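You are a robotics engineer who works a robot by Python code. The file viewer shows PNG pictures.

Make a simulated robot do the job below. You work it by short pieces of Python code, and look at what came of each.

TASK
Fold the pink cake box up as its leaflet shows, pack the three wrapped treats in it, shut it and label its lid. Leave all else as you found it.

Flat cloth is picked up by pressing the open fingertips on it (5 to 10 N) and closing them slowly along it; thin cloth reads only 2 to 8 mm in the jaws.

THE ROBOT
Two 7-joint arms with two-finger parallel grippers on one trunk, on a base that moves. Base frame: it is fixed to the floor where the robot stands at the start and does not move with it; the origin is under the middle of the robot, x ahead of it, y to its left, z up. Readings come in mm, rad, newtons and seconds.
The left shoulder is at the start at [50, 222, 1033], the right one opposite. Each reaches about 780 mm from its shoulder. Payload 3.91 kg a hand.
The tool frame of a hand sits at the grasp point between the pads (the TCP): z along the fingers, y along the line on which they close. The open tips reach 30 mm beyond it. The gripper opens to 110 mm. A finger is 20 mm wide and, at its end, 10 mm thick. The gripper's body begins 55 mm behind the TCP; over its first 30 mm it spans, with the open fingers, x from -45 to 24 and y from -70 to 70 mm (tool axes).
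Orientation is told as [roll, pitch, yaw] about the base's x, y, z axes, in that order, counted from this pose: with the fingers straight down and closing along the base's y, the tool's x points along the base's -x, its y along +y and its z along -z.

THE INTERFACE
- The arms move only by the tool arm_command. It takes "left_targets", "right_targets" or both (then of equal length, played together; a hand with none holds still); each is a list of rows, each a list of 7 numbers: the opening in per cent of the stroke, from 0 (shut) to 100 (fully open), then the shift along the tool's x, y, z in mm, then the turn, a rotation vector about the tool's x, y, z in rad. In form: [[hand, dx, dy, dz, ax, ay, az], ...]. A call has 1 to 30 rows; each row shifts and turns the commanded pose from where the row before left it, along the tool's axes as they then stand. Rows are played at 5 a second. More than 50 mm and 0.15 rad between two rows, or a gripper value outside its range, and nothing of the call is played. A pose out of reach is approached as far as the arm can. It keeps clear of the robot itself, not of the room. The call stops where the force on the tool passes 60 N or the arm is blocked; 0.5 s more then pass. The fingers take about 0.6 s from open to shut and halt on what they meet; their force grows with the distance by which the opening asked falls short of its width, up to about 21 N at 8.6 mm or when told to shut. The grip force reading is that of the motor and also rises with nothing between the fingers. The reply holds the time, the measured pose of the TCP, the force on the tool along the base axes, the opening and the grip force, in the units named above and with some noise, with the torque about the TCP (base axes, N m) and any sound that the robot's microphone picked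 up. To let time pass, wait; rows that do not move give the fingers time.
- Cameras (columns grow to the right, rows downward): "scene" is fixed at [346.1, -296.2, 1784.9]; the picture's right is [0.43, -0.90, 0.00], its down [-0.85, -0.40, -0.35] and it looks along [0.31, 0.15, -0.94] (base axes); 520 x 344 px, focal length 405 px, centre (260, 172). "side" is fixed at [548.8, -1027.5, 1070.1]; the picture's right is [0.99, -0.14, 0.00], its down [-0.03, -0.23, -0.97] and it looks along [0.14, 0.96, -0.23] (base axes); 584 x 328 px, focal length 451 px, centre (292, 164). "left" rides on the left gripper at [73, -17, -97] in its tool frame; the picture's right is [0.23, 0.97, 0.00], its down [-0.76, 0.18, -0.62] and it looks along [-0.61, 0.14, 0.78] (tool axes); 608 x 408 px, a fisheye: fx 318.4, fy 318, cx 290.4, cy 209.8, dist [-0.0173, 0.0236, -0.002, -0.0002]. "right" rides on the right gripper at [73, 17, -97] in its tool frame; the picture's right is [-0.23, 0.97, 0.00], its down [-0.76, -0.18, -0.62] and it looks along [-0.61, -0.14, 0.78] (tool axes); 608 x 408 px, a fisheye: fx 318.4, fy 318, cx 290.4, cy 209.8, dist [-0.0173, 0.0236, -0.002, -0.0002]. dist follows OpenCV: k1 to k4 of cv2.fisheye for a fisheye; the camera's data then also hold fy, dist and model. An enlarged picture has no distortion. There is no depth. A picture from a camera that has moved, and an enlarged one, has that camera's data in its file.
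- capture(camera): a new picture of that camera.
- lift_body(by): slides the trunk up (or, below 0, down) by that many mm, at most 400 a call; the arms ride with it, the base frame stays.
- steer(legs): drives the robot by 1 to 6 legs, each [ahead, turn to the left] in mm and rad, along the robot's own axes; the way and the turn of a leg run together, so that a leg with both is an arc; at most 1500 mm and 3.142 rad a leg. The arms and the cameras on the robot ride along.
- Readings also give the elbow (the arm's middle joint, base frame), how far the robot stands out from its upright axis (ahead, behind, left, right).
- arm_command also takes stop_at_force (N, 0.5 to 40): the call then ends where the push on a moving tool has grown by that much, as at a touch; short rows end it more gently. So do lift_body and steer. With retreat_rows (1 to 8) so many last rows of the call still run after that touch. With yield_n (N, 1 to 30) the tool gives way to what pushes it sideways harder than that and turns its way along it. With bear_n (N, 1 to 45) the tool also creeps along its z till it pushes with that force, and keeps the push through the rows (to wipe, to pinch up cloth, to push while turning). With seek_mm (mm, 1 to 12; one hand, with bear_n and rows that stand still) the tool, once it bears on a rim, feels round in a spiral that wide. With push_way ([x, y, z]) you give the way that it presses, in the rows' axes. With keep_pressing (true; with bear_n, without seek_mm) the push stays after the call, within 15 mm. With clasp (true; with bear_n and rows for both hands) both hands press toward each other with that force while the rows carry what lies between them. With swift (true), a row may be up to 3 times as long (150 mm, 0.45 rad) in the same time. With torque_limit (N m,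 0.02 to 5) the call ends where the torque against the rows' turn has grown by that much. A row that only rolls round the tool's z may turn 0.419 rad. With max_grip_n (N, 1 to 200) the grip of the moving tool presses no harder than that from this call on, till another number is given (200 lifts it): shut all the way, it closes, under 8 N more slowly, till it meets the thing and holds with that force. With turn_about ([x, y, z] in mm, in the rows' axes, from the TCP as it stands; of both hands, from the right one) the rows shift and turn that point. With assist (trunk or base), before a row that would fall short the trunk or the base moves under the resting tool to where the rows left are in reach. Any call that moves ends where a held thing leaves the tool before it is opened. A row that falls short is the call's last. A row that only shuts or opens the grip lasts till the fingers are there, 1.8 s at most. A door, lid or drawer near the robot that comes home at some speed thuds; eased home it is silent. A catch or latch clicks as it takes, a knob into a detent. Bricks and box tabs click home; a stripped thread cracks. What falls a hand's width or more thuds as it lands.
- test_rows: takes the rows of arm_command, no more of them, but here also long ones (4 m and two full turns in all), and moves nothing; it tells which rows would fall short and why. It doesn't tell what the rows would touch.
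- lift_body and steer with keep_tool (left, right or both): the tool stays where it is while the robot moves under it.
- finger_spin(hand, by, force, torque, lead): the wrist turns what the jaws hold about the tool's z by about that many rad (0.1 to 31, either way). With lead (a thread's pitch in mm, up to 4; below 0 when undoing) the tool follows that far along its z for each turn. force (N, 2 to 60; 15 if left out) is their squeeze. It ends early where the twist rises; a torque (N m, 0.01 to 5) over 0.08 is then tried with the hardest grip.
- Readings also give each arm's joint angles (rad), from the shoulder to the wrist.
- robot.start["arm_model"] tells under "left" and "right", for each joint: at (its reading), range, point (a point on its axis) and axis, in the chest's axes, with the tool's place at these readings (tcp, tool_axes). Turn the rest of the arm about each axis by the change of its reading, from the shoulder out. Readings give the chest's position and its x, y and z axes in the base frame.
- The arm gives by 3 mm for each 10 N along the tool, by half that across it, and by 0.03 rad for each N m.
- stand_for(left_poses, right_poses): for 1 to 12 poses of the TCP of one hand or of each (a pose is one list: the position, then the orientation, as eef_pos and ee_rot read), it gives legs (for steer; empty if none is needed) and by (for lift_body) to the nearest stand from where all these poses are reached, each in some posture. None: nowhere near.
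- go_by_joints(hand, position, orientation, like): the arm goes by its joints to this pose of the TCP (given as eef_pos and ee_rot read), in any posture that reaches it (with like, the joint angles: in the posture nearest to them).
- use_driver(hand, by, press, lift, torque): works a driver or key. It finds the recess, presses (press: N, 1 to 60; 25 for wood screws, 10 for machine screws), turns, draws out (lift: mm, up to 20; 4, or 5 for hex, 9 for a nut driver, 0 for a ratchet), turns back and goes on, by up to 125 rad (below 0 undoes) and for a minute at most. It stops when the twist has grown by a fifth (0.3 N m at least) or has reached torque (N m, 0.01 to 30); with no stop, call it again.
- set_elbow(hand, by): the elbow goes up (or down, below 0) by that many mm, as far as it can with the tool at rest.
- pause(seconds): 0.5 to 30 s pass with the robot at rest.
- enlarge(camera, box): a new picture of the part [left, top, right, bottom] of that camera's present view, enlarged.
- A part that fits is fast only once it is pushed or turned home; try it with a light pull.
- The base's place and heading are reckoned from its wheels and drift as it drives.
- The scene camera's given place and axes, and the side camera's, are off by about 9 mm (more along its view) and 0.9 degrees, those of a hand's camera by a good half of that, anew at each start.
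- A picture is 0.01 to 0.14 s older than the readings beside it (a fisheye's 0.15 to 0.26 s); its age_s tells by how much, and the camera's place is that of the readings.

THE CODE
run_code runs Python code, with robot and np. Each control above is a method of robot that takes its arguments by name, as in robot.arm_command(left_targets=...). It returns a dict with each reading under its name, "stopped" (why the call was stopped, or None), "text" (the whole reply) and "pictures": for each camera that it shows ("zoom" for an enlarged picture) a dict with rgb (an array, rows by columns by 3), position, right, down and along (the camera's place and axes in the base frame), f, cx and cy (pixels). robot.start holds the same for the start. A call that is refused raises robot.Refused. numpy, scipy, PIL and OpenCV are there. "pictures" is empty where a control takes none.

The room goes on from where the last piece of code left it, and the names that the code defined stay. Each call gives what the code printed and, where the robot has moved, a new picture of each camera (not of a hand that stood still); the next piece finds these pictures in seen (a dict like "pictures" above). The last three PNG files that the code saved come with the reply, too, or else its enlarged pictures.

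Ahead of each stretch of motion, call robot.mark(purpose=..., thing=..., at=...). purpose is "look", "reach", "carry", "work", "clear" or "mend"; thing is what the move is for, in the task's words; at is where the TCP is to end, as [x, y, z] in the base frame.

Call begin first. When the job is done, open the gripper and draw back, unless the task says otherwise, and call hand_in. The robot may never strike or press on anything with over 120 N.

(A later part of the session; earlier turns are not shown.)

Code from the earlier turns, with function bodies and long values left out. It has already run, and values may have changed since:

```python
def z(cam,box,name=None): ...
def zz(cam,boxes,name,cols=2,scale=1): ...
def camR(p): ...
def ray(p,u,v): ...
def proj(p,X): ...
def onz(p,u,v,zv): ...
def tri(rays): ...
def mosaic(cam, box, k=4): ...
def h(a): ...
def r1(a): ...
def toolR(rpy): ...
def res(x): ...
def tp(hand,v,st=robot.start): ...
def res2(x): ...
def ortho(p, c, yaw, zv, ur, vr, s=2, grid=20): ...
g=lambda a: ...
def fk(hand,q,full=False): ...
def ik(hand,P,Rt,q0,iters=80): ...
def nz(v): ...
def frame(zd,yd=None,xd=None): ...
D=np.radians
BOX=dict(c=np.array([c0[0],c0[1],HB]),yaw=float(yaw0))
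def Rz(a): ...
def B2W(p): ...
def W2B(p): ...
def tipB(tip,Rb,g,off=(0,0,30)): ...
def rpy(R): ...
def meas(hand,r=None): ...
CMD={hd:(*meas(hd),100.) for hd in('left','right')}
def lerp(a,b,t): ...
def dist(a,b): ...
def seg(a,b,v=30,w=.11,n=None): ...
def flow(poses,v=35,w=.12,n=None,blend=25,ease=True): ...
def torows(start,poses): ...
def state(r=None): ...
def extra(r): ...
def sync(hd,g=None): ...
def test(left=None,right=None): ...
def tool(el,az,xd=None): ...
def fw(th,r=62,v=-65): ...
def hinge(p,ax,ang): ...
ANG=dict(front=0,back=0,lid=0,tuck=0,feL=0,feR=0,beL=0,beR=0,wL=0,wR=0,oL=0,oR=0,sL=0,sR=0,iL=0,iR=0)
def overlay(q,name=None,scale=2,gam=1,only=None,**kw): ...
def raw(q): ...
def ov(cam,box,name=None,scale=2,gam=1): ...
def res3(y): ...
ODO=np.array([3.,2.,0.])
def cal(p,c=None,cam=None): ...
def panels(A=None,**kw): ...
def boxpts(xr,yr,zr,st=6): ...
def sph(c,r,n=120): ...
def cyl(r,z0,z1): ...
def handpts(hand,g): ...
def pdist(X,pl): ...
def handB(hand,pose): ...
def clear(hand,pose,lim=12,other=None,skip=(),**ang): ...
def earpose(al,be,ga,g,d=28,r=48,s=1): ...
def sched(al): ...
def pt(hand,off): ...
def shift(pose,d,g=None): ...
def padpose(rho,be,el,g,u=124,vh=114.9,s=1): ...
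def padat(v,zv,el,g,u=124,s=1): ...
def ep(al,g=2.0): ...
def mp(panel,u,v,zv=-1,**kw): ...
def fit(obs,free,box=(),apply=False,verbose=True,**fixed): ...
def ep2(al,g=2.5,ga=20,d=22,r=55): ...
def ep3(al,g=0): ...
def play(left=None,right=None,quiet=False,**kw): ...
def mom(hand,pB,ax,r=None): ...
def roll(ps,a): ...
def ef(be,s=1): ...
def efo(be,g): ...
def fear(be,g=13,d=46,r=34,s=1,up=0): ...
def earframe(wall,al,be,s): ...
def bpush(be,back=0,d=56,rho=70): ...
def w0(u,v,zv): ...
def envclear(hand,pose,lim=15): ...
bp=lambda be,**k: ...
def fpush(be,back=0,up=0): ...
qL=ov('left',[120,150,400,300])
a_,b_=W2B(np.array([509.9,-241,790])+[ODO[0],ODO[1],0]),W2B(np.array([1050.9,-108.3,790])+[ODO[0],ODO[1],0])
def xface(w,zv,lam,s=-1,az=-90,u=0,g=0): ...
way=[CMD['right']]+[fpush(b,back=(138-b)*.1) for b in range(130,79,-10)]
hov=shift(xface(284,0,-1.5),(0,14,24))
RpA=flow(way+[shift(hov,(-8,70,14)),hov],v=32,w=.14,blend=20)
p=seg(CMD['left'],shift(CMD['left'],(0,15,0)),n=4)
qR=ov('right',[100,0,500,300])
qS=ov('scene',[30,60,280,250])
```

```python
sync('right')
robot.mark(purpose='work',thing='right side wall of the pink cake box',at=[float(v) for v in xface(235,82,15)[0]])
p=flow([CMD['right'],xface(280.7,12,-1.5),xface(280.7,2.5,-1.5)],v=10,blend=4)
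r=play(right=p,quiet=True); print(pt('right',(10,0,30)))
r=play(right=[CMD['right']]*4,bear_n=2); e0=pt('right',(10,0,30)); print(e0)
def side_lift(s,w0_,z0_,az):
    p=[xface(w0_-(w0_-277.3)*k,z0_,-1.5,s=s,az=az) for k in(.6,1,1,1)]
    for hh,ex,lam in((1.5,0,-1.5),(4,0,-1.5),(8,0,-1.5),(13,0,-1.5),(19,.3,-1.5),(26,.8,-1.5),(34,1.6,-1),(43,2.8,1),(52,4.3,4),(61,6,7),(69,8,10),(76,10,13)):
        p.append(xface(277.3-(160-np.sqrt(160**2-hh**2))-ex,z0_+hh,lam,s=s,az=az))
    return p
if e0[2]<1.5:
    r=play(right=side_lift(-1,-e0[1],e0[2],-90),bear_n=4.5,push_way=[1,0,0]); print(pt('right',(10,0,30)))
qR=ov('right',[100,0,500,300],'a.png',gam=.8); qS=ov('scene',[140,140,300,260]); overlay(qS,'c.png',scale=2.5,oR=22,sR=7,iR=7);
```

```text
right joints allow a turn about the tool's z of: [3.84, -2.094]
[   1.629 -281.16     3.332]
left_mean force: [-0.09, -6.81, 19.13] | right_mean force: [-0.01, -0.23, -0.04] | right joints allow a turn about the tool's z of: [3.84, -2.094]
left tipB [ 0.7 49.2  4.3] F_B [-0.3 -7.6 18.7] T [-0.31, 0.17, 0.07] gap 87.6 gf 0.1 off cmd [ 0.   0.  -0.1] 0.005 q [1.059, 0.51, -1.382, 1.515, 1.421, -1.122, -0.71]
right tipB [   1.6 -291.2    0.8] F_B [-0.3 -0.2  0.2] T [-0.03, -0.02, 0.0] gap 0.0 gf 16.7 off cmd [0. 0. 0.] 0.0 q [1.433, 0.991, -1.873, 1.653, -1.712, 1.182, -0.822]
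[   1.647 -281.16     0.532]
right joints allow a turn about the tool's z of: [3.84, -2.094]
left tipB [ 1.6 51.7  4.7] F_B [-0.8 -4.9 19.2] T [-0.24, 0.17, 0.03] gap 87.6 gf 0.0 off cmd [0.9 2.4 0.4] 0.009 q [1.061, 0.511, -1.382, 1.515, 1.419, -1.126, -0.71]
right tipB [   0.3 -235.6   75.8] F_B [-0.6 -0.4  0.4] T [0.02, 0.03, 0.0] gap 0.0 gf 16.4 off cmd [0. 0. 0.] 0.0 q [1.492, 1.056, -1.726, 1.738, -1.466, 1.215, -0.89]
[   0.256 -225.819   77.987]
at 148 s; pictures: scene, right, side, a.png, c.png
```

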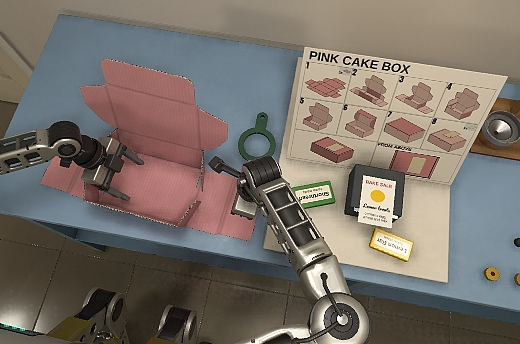

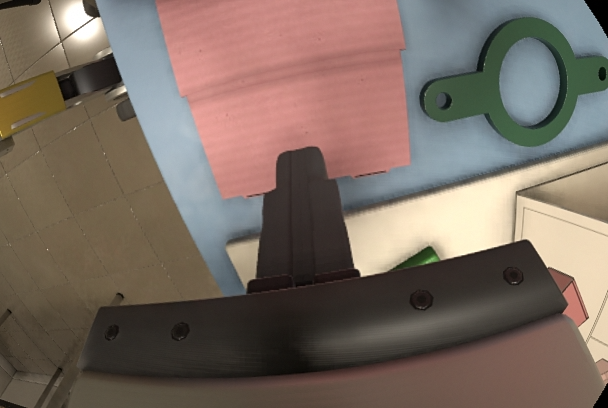

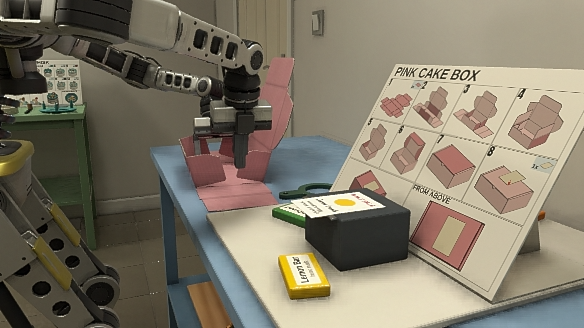

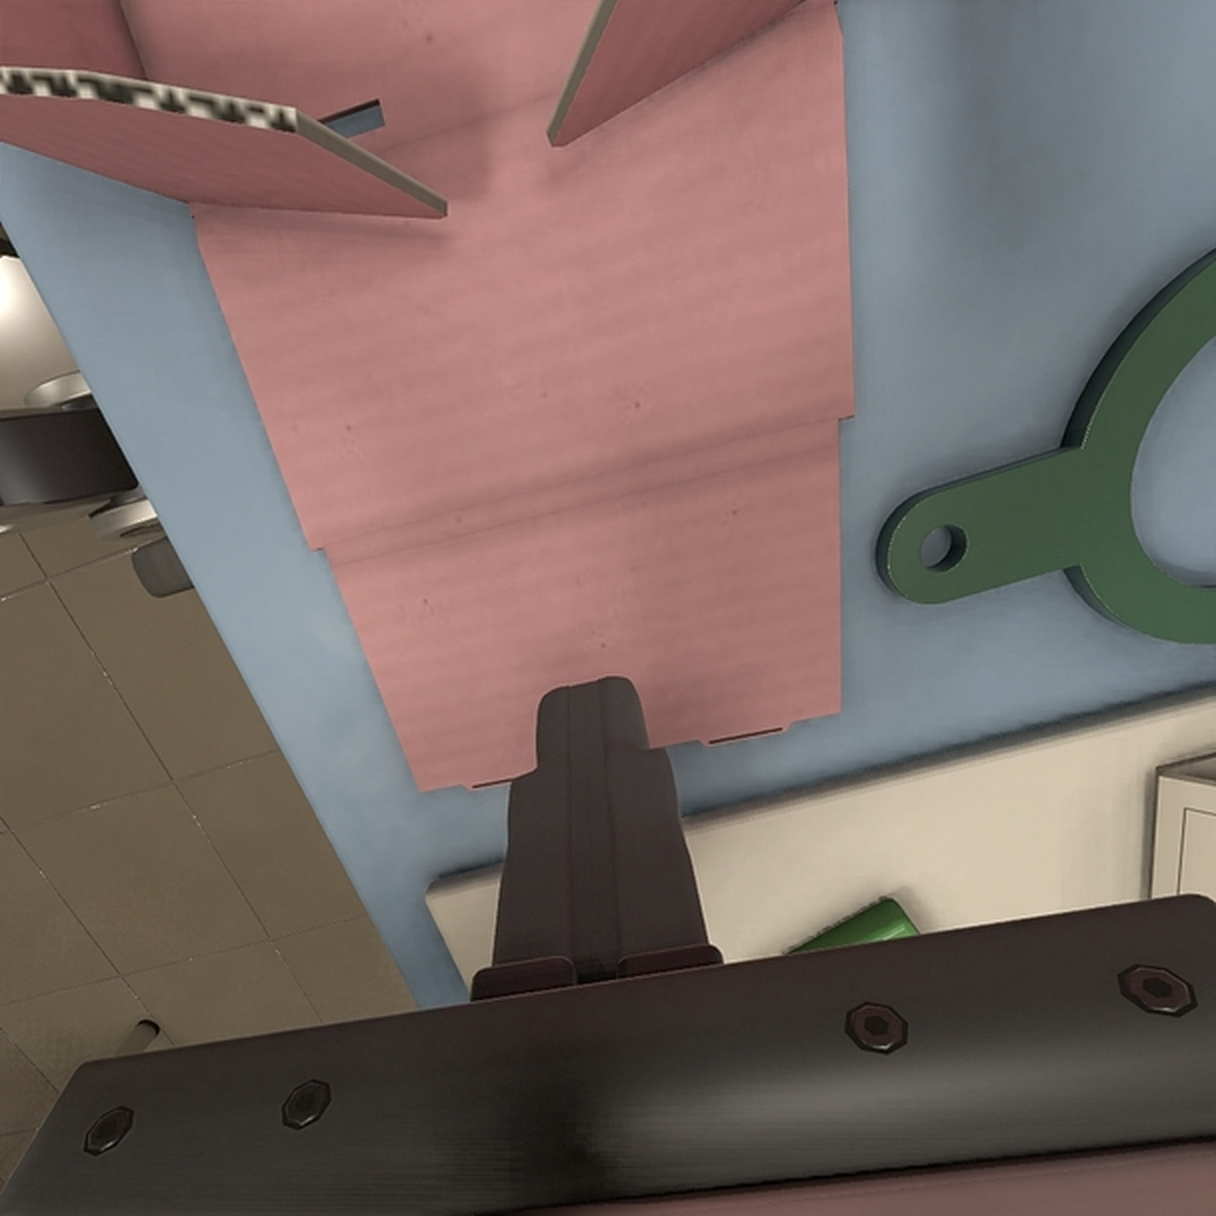

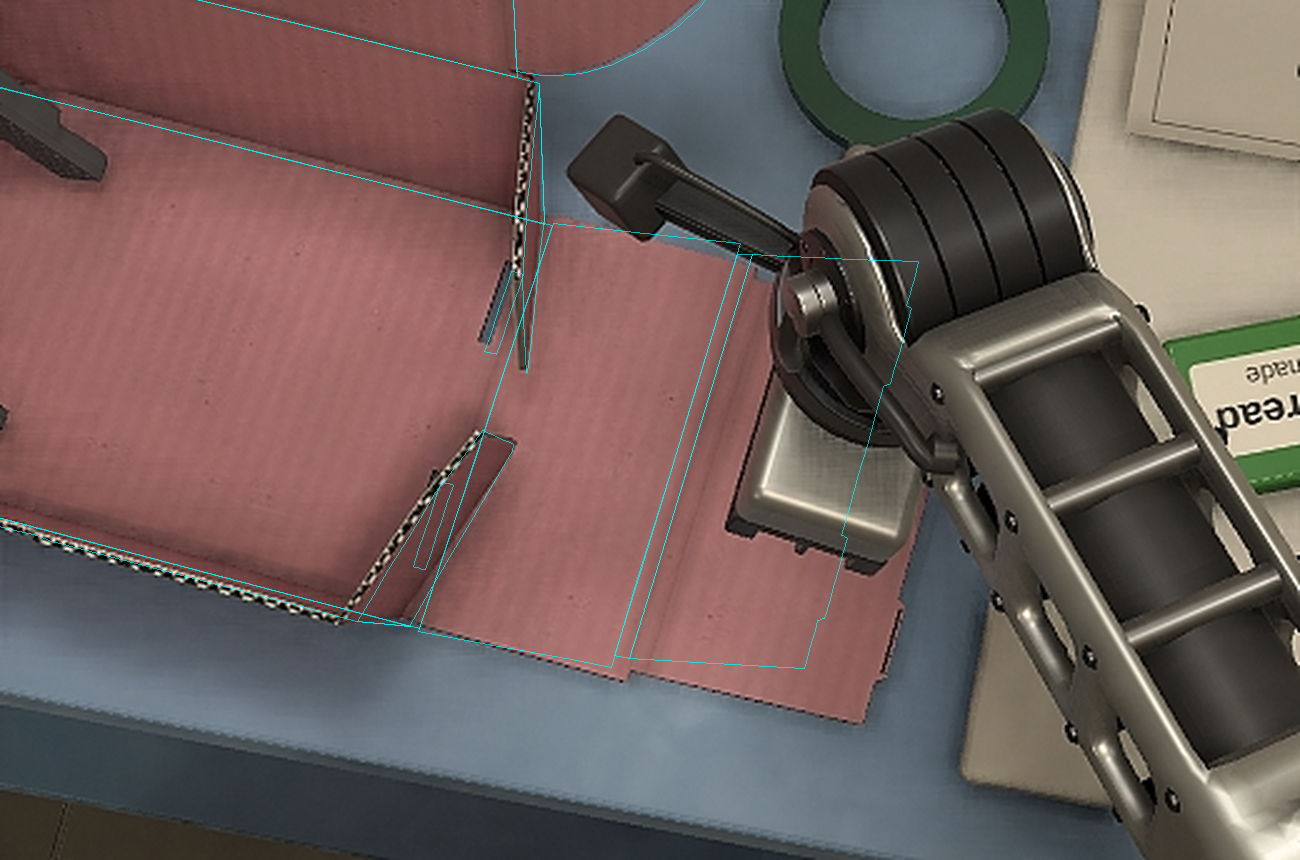

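```python
fit([(qR,(420,791),2,'iR',(-71,-279.5,0)),(qR,(839,712),2,'iR',(71,-279.5,0)),(qR,(311,549),2,'oR',(-78,-197,0)),(qR,(854,415),2,'oR',(78,-197,0)),(qR,(382,112),2,'base',(-25,-112,0))],dict(oR=0),box=('u','v','yaw'),apply=True)
ANG['oR']=0
sync('right')
robot.mark(purpose='mend',thing='right side wall of the pink cake box',at=[float(v) for v in xface(281,0,-1.5)[0]])
p=flow([CMD['right'],xface(276,40,-1.5),xface(281.5,16,-1.5),xface(281.5,1.5,-1.5)],v=22,blend=10)
r=play(right=p,quiet=True); print(pt('right',(10,0,30)))
r=play(right=[shift(CMD['right'],(0,0,-1.5))]*5,bear_n=3.5); e0=pt('right',(10,0,30)); print(e0)
```

```text
{'oR': 0.1, 'u': 2.6, 'v': 6.4, 'yaw': -0.5} res mm [-0.4 -0.2  0.3 -0.1  0.  -0.7 -0.5 -0.4  0.5  1.2]
right joints allow a turn about the tool's z of: [3.84, -2.094]
[  -0.61  -281.876    0.123]
left_mean force: [0.09, -4.35, 19.48] | right_mean force: [-0.43, 0.89, 3.92] | right joints allow a turn about the tool's z of: [3.84, -2.094]
left tipB [-1.4 45.3  4.7] F_B [-1.3 -3.8 20.1] T [-0.23, 0.2, 0.04] gap 87.6 gf 0.1 off cmd [0.9 2.5 0.4] 0.009 q [1.059, 0.51, -1.382, 1.515, 1.419, -1.126, -0.71]
right tipB [  -1.  -292.5   -1.1] F_B [-0.4  1.5  4. ] T [0.09, 0.03, 0.0] gap 0.0 gf 16.4 off cmd [0. 0. 0.] 0.0 q [1.398, 0.988, -1.833, 1.658, -1.731, 1.194, -0.801]
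[  -1.008 -282.46    -1.35 ]
at 151 s; pictures: scene, right, side
```

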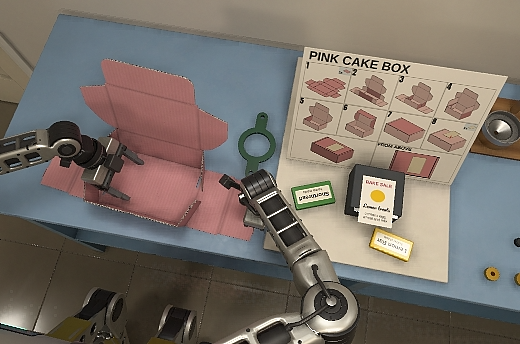

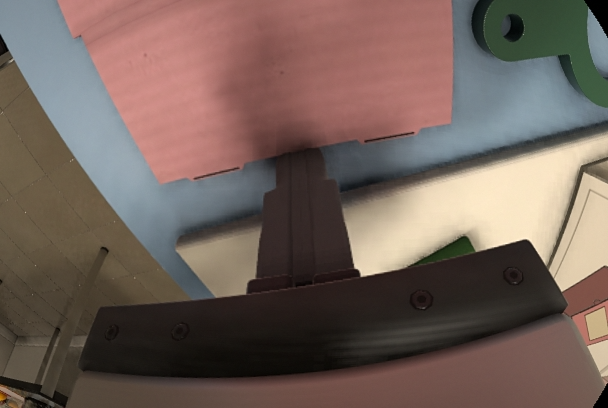

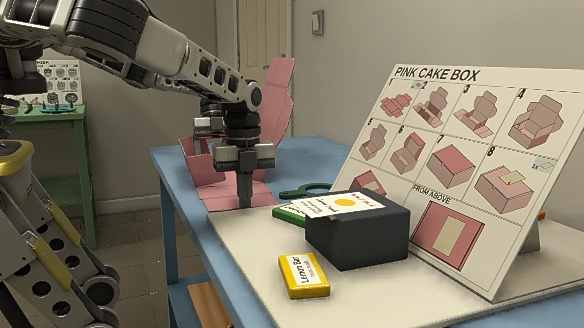

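```python
a0=CMD['right']
p=[shift(a0,(0,3,.5)),shift(a0,(0,6,.8))]
r=play(right=p+[p[-1]]*3,bear_n=6,push_way=[1,0,0.0]); e1=pt('right',(10,0,30)); print(e1)
a0=CMD['right']
robot.mark(purpose='work',thing='right side wall of the pink cake box',at=[float(v) for v in xface(235,82,15)[0]])
p=[shift(a0,(0,160-np.sqrt(160**2-hh**2)+ex,hh)) for hh,ex in((1.5,0),(4,0),(7,0),(11,0),(15,.2),(20,.5),(26,1),(32,1.6))]
r=play(right=p+[p[-1]],bear_n=5,push_way=[1,0,0]); print(pt('right',(10,0,30)))
q=ov('side',[180,130,300,220],'a.png',gam=.8); qR=ov('right',[130,0,480,280],'b.png',gam=.8)
```

```text
left_mean force: [-1.34, -1.44, 20.26] | right_mean force: [1.1, -7.22, 2.49] | right joints allow a turn about the tool's z of: [3.84, -2.094]
left tipB [-1.6 45.9  4.7] F_B [-2.  -1.7 20.6] T [-0.1, 0.18, 0.01] gap 87.6 gf 0.1 off cmd [0.8 2.9 0.5] 0.012 q [1.061, 0.513, -1.384, 1.515, 1.417, -1.131, -0.71]
right tipB [   0.3 -290.2   -1.4] F_B [ 0.4 -6.6  1.8] T [-0.21, -0.05, 0.02] gap 0.0 gf 16.8 off cmd [0. 0. 0.] 0.0 q [1.398, 0.976, -1.833, 1.66, -1.742, 1.208, -0.78]
[   0.314 -280.193   -1.785]
right joints allow a turn about the tool's z of: [3.665, -2.094]
left tipB [-1.7 46.   4.6] F_B [-2.2 -1.7 20.2] T [-0.13, 0.2, -0.04] gap 87.6 gf 0.0 off cmd [0.7 3.  0.4] 0.012 q [1.063, 0.511, -1.384, 1.515, 1.417, -1.131, -0.71]
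right tipB [  -0.5 -279.4   30.9] F_B [-0.5  0.4  0.2] T [-0.01, 0.03, -0.01] gap 0.0 gf 16.4 off cmd [0. 0. 0.] 0.0 q [1.45, 0.99, -1.799, 1.716, -1.709, 1.278, -0.763]
[  -0.514 -269.431   30.632]
at 154 s; pictures: scene, right, side, a.png, b.png
```

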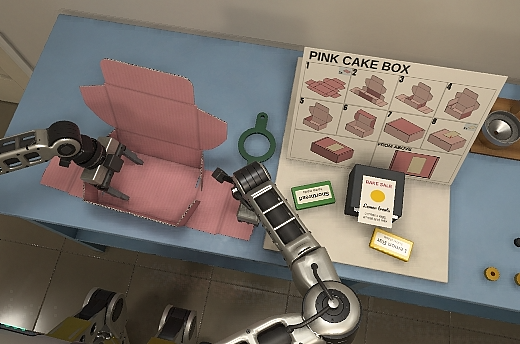

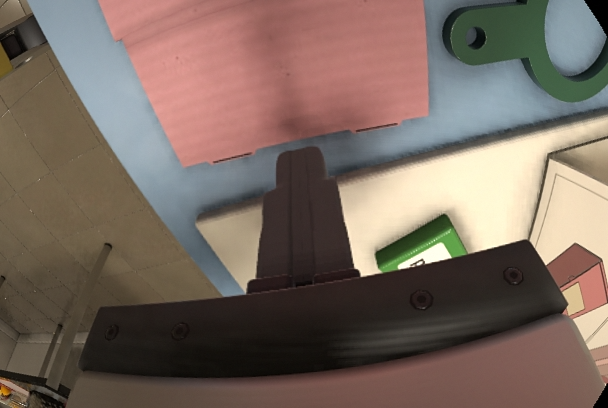

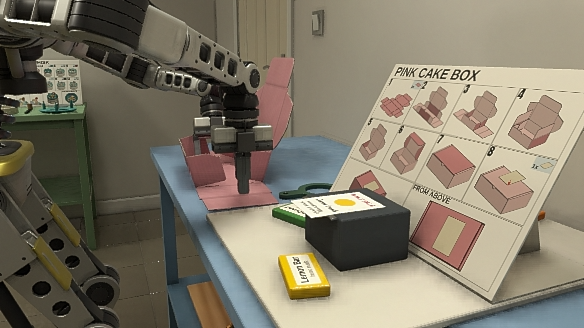

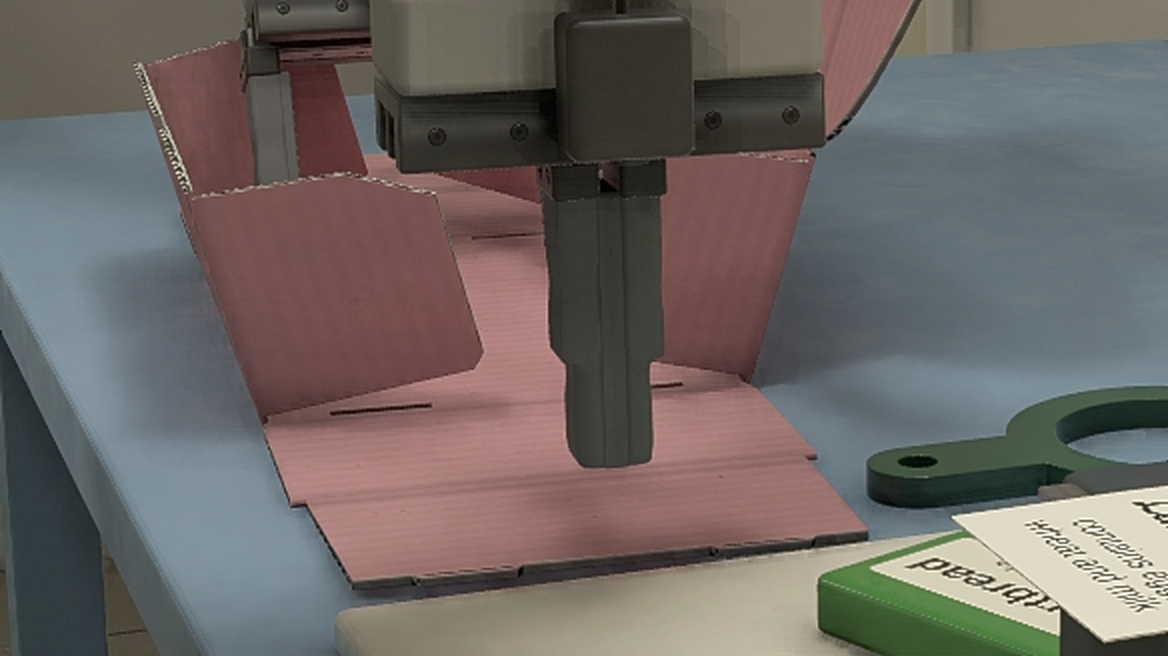

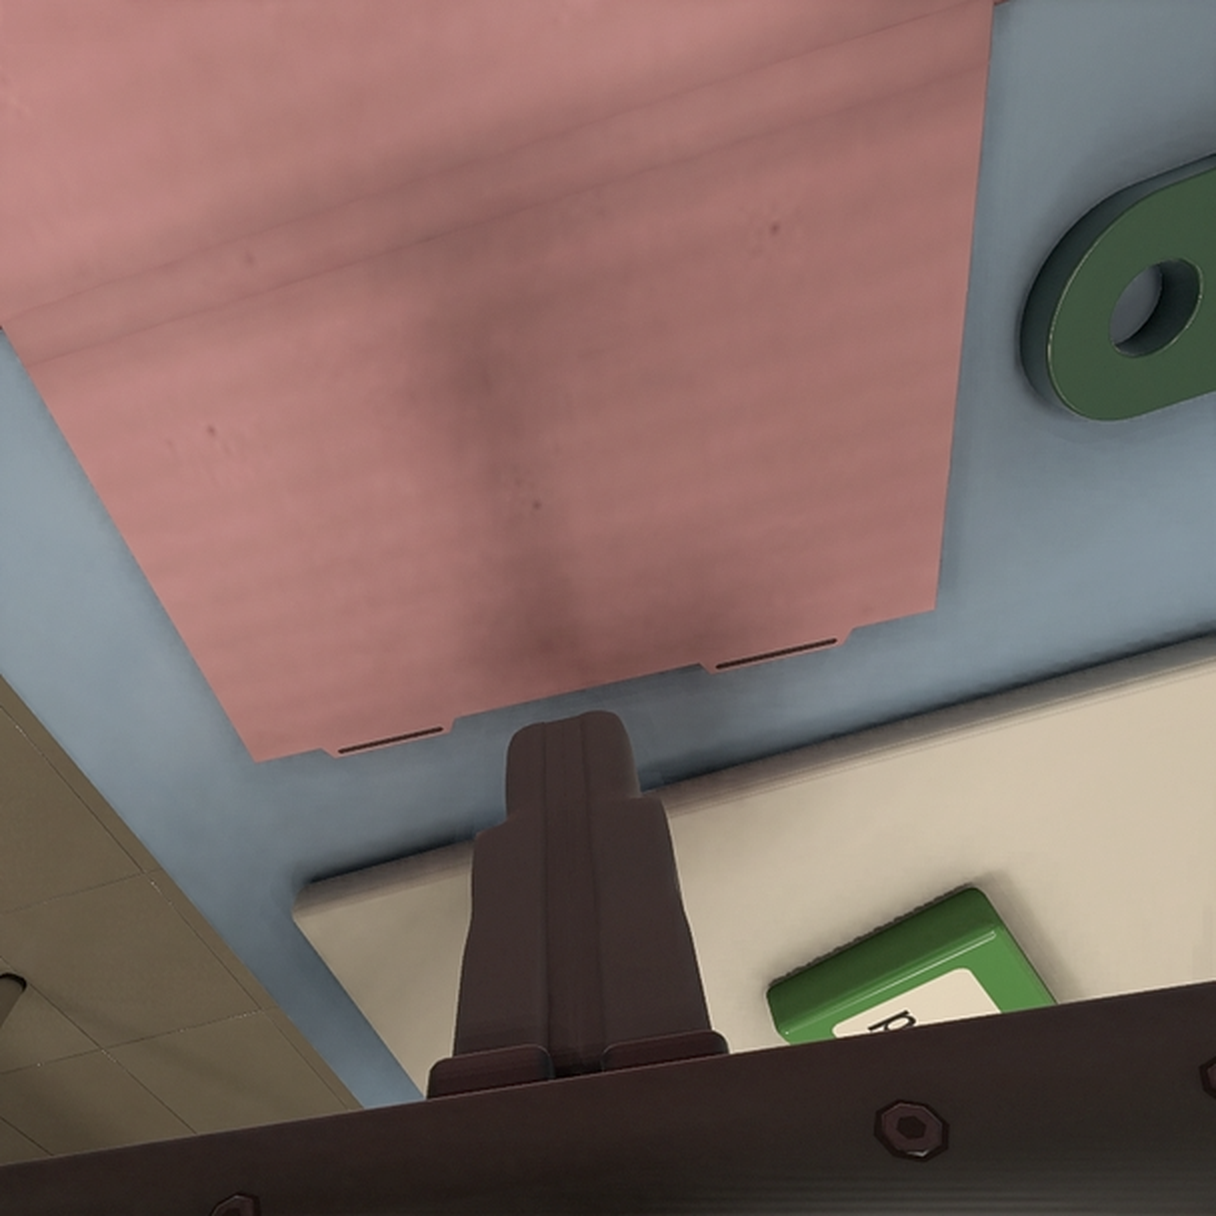

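```python
q=ov('side',[180,130,300,220]); qR=ov('right',[130,0,480,280])
fit([(qR,(258,761),2,'iR',(-71,-279.5,0)),(qR,(936,607),2,'iR',(71,-279.5,0)),(qR,(455,717),2,'iR',(-26,-279.5,0)),(qR,(701,663),2,'iR',(26,-279.5,0)),(qR,(0,326),2,'oR',(-74,-197,0)),(qR,(993,6),2,'oR',(74,-197,0))],dict(oR=1),box=('u','v','yaw'))
fit([(q,(354,581),2,'iR',(-71,-279.5,0)),(q,(866,531),2,'iR',(71,-279.5,0)),(q,(290,502),2,'oR',(-78,-197,0)),(q,(816,455),2,'oR',(78,-197,0)),(q,(331,412),2,'base',(-56.5,-112,0)),(q,(430,405),2,'base',(-25,-112,0))],dict(oR=1),box=('u','z'))
q2=ov('side',[205,195,280,222],'a.png',gam=.7)
```

```text
{'oR': -0.8, 'u': 0.2, 'v': -1.2, 'yaw': 0.1} res mm [ 0.4 -0.1 -1.1  0.5  0.  -0.1 -0.1 -0.4 -0.6  0.7  1.6 -0.2]
{'oR': 0.6, 'u': 1.1, 'z': -0.4} res mm [-0.4  0.7  0.5  0.3  0.3 -1.3 -0.3 -1.6 -0.3  0.7  0.2  0.2]
at 154 s; pictures: a.png
```

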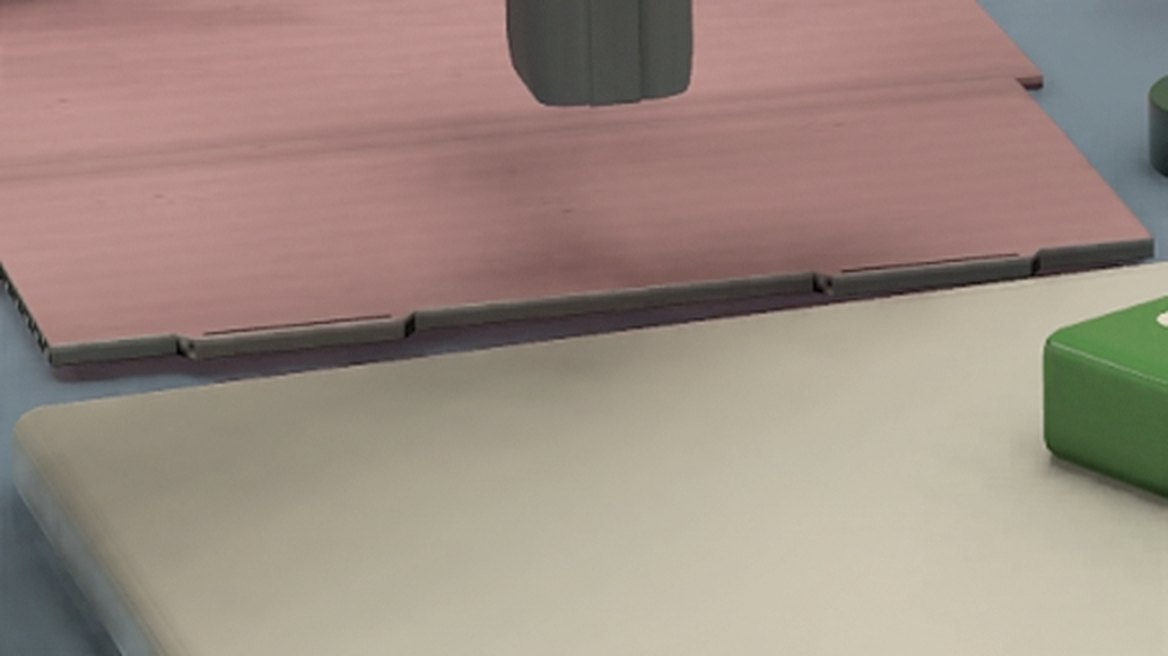

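```python
BOX['c']+=Rz(BOX['yaw'])@[0,-0.8,0]
sync('right')
robot.mark(purpose='mend',thing='right side wall of the pink cake box',at=[float(v) for v in xface(281,0,-.5)[0]])
p=flow([CMD['right'],xface(281,14,-.5),xface(281,0,-.5)],v=16,blend=6)
r=play(right=p,quiet=True); print(pt('right',(10,0,30)))
r=play(right=[shift(CMD['right'],(0,0,-1))]*3,bear_n=2.5); e0=pt('right',(10,0,30)); print(e0)
a0=CMD['right']; dv=-e0[1]-278.5+3
robot.mark(purpose='work',thing='right side wall of the pink cake box',at=[float(v) for v in xface(235,82,15)[0]])
p=[shift(a0,(0,dv*.6,.3)),shift(a0,(0,dv,.6)),shift(a0,(0,dv,.8))]+[shift(a0,(0,dv+160-np.sqrt(160**2-hh**2)+ex,hh+.8)) for hh,ex in((2,0),(6,0),(11,.3),(17,.8),(24,1.6),(31,2.6),(38,4),(44,5.5))]
r=play(right=p,bear_n=5.5,push_way=[1,0,0]); print(pt('right',(10,0,30)))
q=ov('side',[180,130,300,220],'a.png',gam=.8); qR=ov('right',[130,0,480,280],'b.png',gam=.8)
```

```text
right joints allow a turn about the tool's z of: [3.84, -2.094]
[  -2.102 -279.877   -2.027]
left_mean force: [-0.5, -1.6, 19.55] | right_mean force: [-1.19, -0.75, 4.0] | right joints allow a turn about the tool's z of: [3.84, -2.094]
left tipB [-1.7 46.8  4.6] F_B [-1.  -0.1 20.9] T [-0.14, 0.2, -0.01] gap 87.6 gf 0.1 off cmd [0.7 3.  0.4] 0.012 q [1.061, 0.511, -1.384, 1.515, 1.417, -1.131, -0.71]
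right tipB [  -2.  -290.2   -2.2] F_B [-0.2 -0.1  2.2] T [0.02, 0.02, -0.03] gap 0.0 gf 16.5 off cmd [0. 0. 0.] 0.0 q [1.381, 0.993, -1.81, 1.651, -1.723, 1.194, -0.817]
[  -1.958 -280.244   -2.308]
right joints allow a turn about the tool's z of: [3.665, -2.094]
left tipB [-1.6 46.9  4.7] F_B [-2.1 -0.7 20.4] T [-0.11, 0.19, -0.04] gap 87.6 gf 0.0 off cmd [0.8 3.  0.5] 0.015 q [1.063, 0.513, -1.384, 1.515, 1.417, -1.131, -0.71]
right tipB [   0.  -281.2   41.5] F_B [ 0.8 -4.7  0. ] T [-0.09, -0.03, 0.04] gap 0.0 gf 16.4 off cmd [0. 0. 0.] 0.0 q [1.456, 1.012, -1.768, 1.724, -1.689, 1.302, -0.778]
[   0.061 -271.245   41.363]
at 159 s; pictures: scene, right, side, a.png, b.png
```

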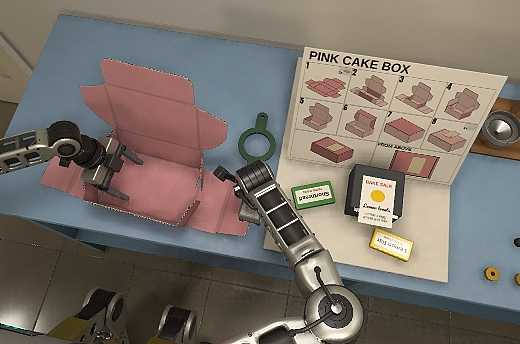

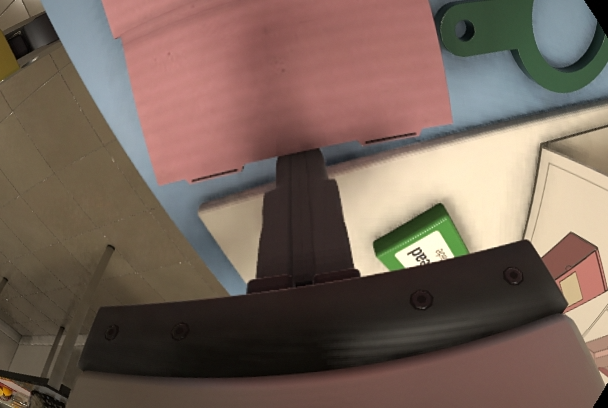

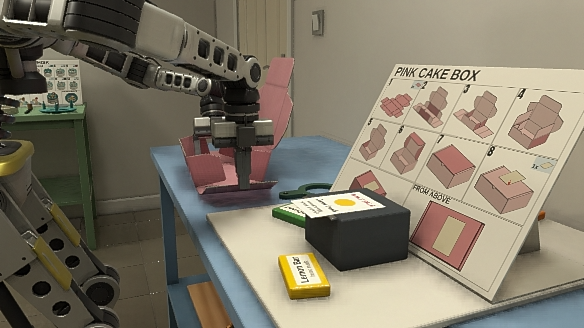

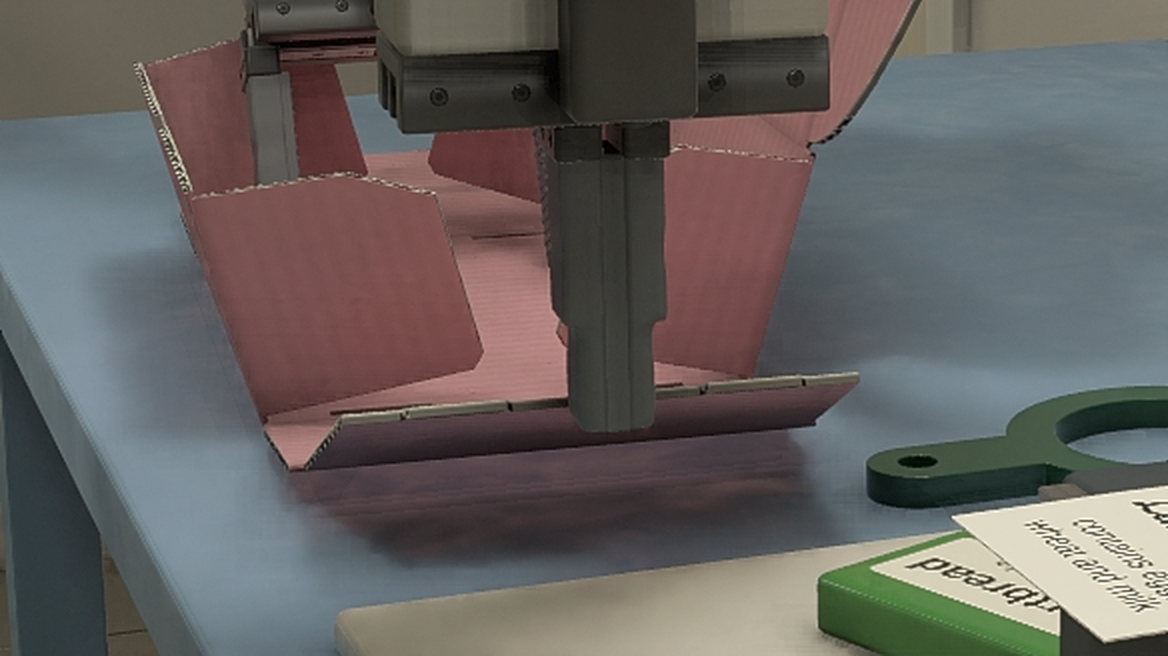

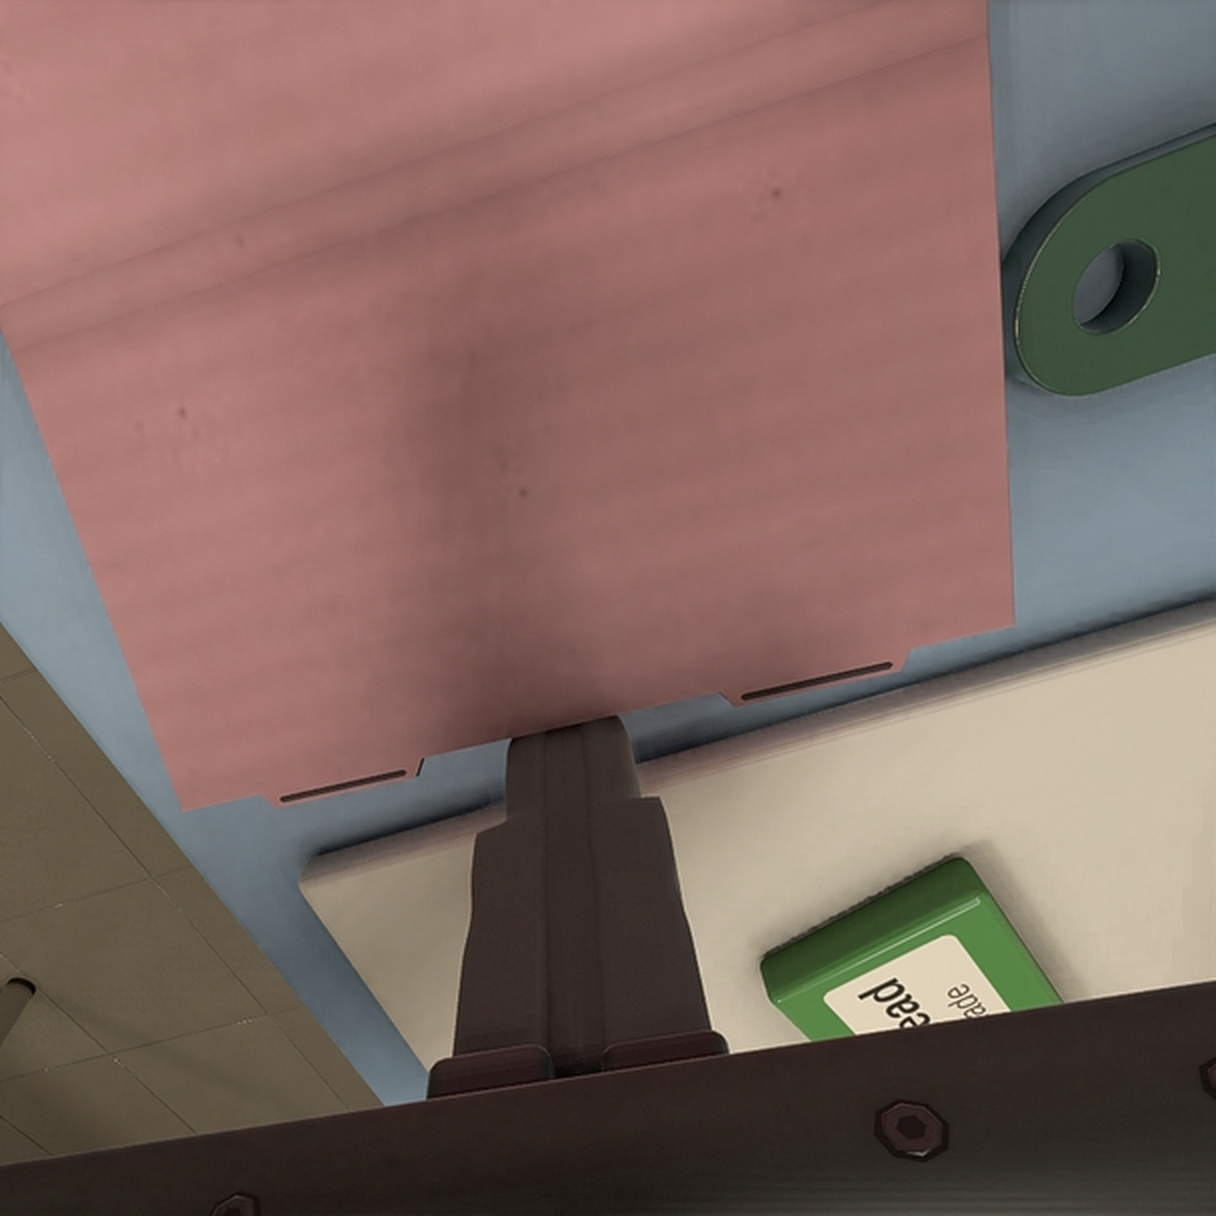

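```python
CMD['right']=shift(CMD['right'],(0,2.5,0))
def raise_path(s,az0):
    out=[]
    for rho,th,lam,k in((154,23,8,0),(149,30,17,0),(143,38,24,.05),(135,48,28,.25),(127,60,28,.5),(121,72,26,.78),(119,83,24,1),(119,92,23,1)):
        out.append(xface(118+rho*np.cos(D(th)),-1+rho*np.sin(D(th)),lam,s=s,az=az0*(1-k)))
    return out
def rollpose(phi,s=-1,wo=None,rho=None,lam=None,u=0):
    "inner finger on the inner wall folded by phi, outer finger behind the outer wall"
    f=D(phi); lam=np.interp(phi,[0,60,110,150,172,180],[23,25,24,12,2,0]) if lam is None else lam; l=D(lam)
    rho=np.interp(phi,[0,100,150,180],[40,42,48,52]) if rho is None else rho
    c=np.array([115,78.5])+rho*np.array([-np.sin(f),np.cos(f)])+4.4*np.array([np.cos(f),np.sin(f)])
    yv=np.array([np.cos(l),-np.sin(l)]); n=np.array([np.cos(f),np.sin(f)])
    pad=c+(9*yv if n@yv>0 else 0)
    wo=np.interp(phi,[0,30,70,100,170,180],[0,128,128,122,120,119.5]) if wo is None else wo
    gap=max(0,(wo-pad[0])/np.cos(l)) if phi>10 else 0
    Rb=frame((0,-s*np.sin(l),-np.cos(l)),yd=(0,1,0))
    return tipB((u,s*pad[0],pad[1]),Rb,gap/1.1,(0,-s*gap/2,30))
for ph in range(20,181,16): ps=rollpose(ph); print(ph,round(ps[2]*1.1,1),W2B(ps[0]+30*ps[1][:,2]).round(1),clear('right',ps,other=CMD['left'],oR=90,sR=ph/2,iR=ph/2,feR=90,beR=90))
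p=flow([CMD['right']]+raise_path(-1,-90)+[rollpose(a) for a in(25,35,45)],v=17,w=.13,blend=8); print(len(p)); test(None,p+[rollpose(a) for a in range(60,181,20)])
```

```text
20 0.0 [   0.  -113.6  114.4] f+/iR -1, f-/iR 6
36 27.6 [   0.  -115.4  104.7] f+/iR -1
52 37.9 [  -0.  -110.8   95.5] f+/iR -0
68 54.8 [   0.  -103.1   86.6] f+/iR -0, f-/oR 9, f-/sR 9
84 56.3 [ -0.  -99.6  75.6] f+/iR 0, f-/feR 11, f-/oR 6, f-/sR 11
100 53.9 [  0.  -97.4  64.5] f+/iR 0, f-/feR 7, f-/beR 10, f-/oR 3
116 51.8 [ -0.  -97.6  53.4] f+/iR 0, f-/feR 6, f-/beR 8, f-/oR 3
132 45.2 [ -0.  -99.5  44.3] f+/iR 0, f-/feR 5, f-/beR 6, f-/oR 2
148 35.5 [   0.  -103.3   36.5] f+/iR 0, f-/feR 5, f-/beR 5, f-/oR 2, f-/sR 11
164 23.3 [  -0.  -108.6   30.6] f+/sR 9, f+/iR 0, f-/feR 4, f-/beR 4, f-/oR 1, f-/sR 6
180 8.9 [   0.  -115.    26.5] f+/feR 3, f+/beR 4, f+/oR 6, f+/sR 1, f+/iR -0, f-/feR 3, f-/beR 4, f-/oR 0, f-/sR 2, f-/iR 7
19
right 26 every row is in reach
at 159 s; pictures: scene, side
```

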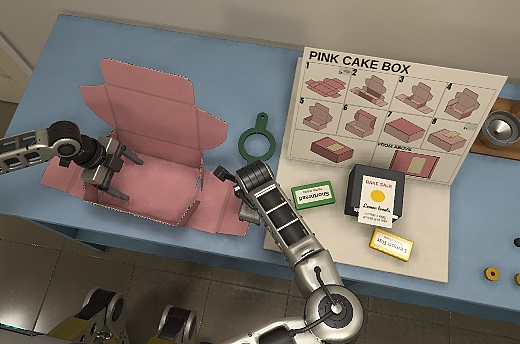

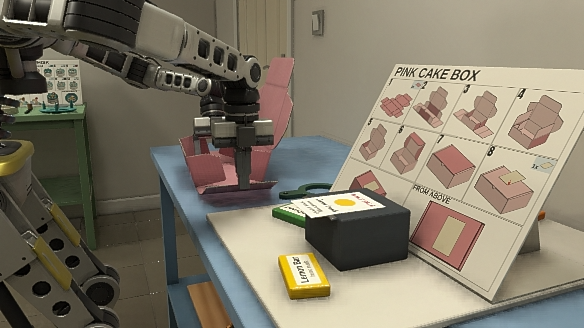

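```python
robot.mark(purpose='work',thing='right side wall of the pink cake box',at=[float(v) for v in p[-1][0]])
r=play(right=p+[p[-1]]*2)
def views(s=-1,**kw):
    global q,qR,qL,qS
    q=ov('side',[165,100,305,220]); overlay(q,'a.png',gam=.8,**kw)
    if s<0: qR=ov('right',[60,0,540,300]); overlay(qR,'b.png',gam=.7,**kw)
    else: qL=ov('left',[60,0,540,300]); overlay(qL,'b.png',gam=.7,**kw)
    qS=ov('scene',[50,110,250,250]); overlay(qS,'c.png',scale=2.5,**kw)
views(oR=88,sR=25,iR=25,feR=88,beR=88)
```

```text
left_mean force: [-1.14, -1.49, 20.31] | right_mean force: [-0.59, -0.4, 1.02] | right joints allow a turn about the tool's z of: [5.236, -0.698]
left tipB [-1.6 47.   4.7] F_B [-1.5 -1.5 21. ] T [-0.16, 0.2, 0.0] gap 87.6 gf 0.1 off cmd [0.8 3.1 0.5] 0.015 q [1.065, 0.513, -1.382, 1.517, 1.419, -1.133, -0.709]
right tipB [  -0.8 -111.4  102.3] F_B [-1.6 -1.1  1.2] T [0.05, -0.01, 0.04] gap 33.0 gf 0.1 off cmd [-0.7  1.2  2.4] 0.009 q [1.4, 0.867, -1.562, 1.777, -1.433, 1.129, -2.255]
at 163 s; pictures: scene, right, side, a.png, b.png, c.png
```

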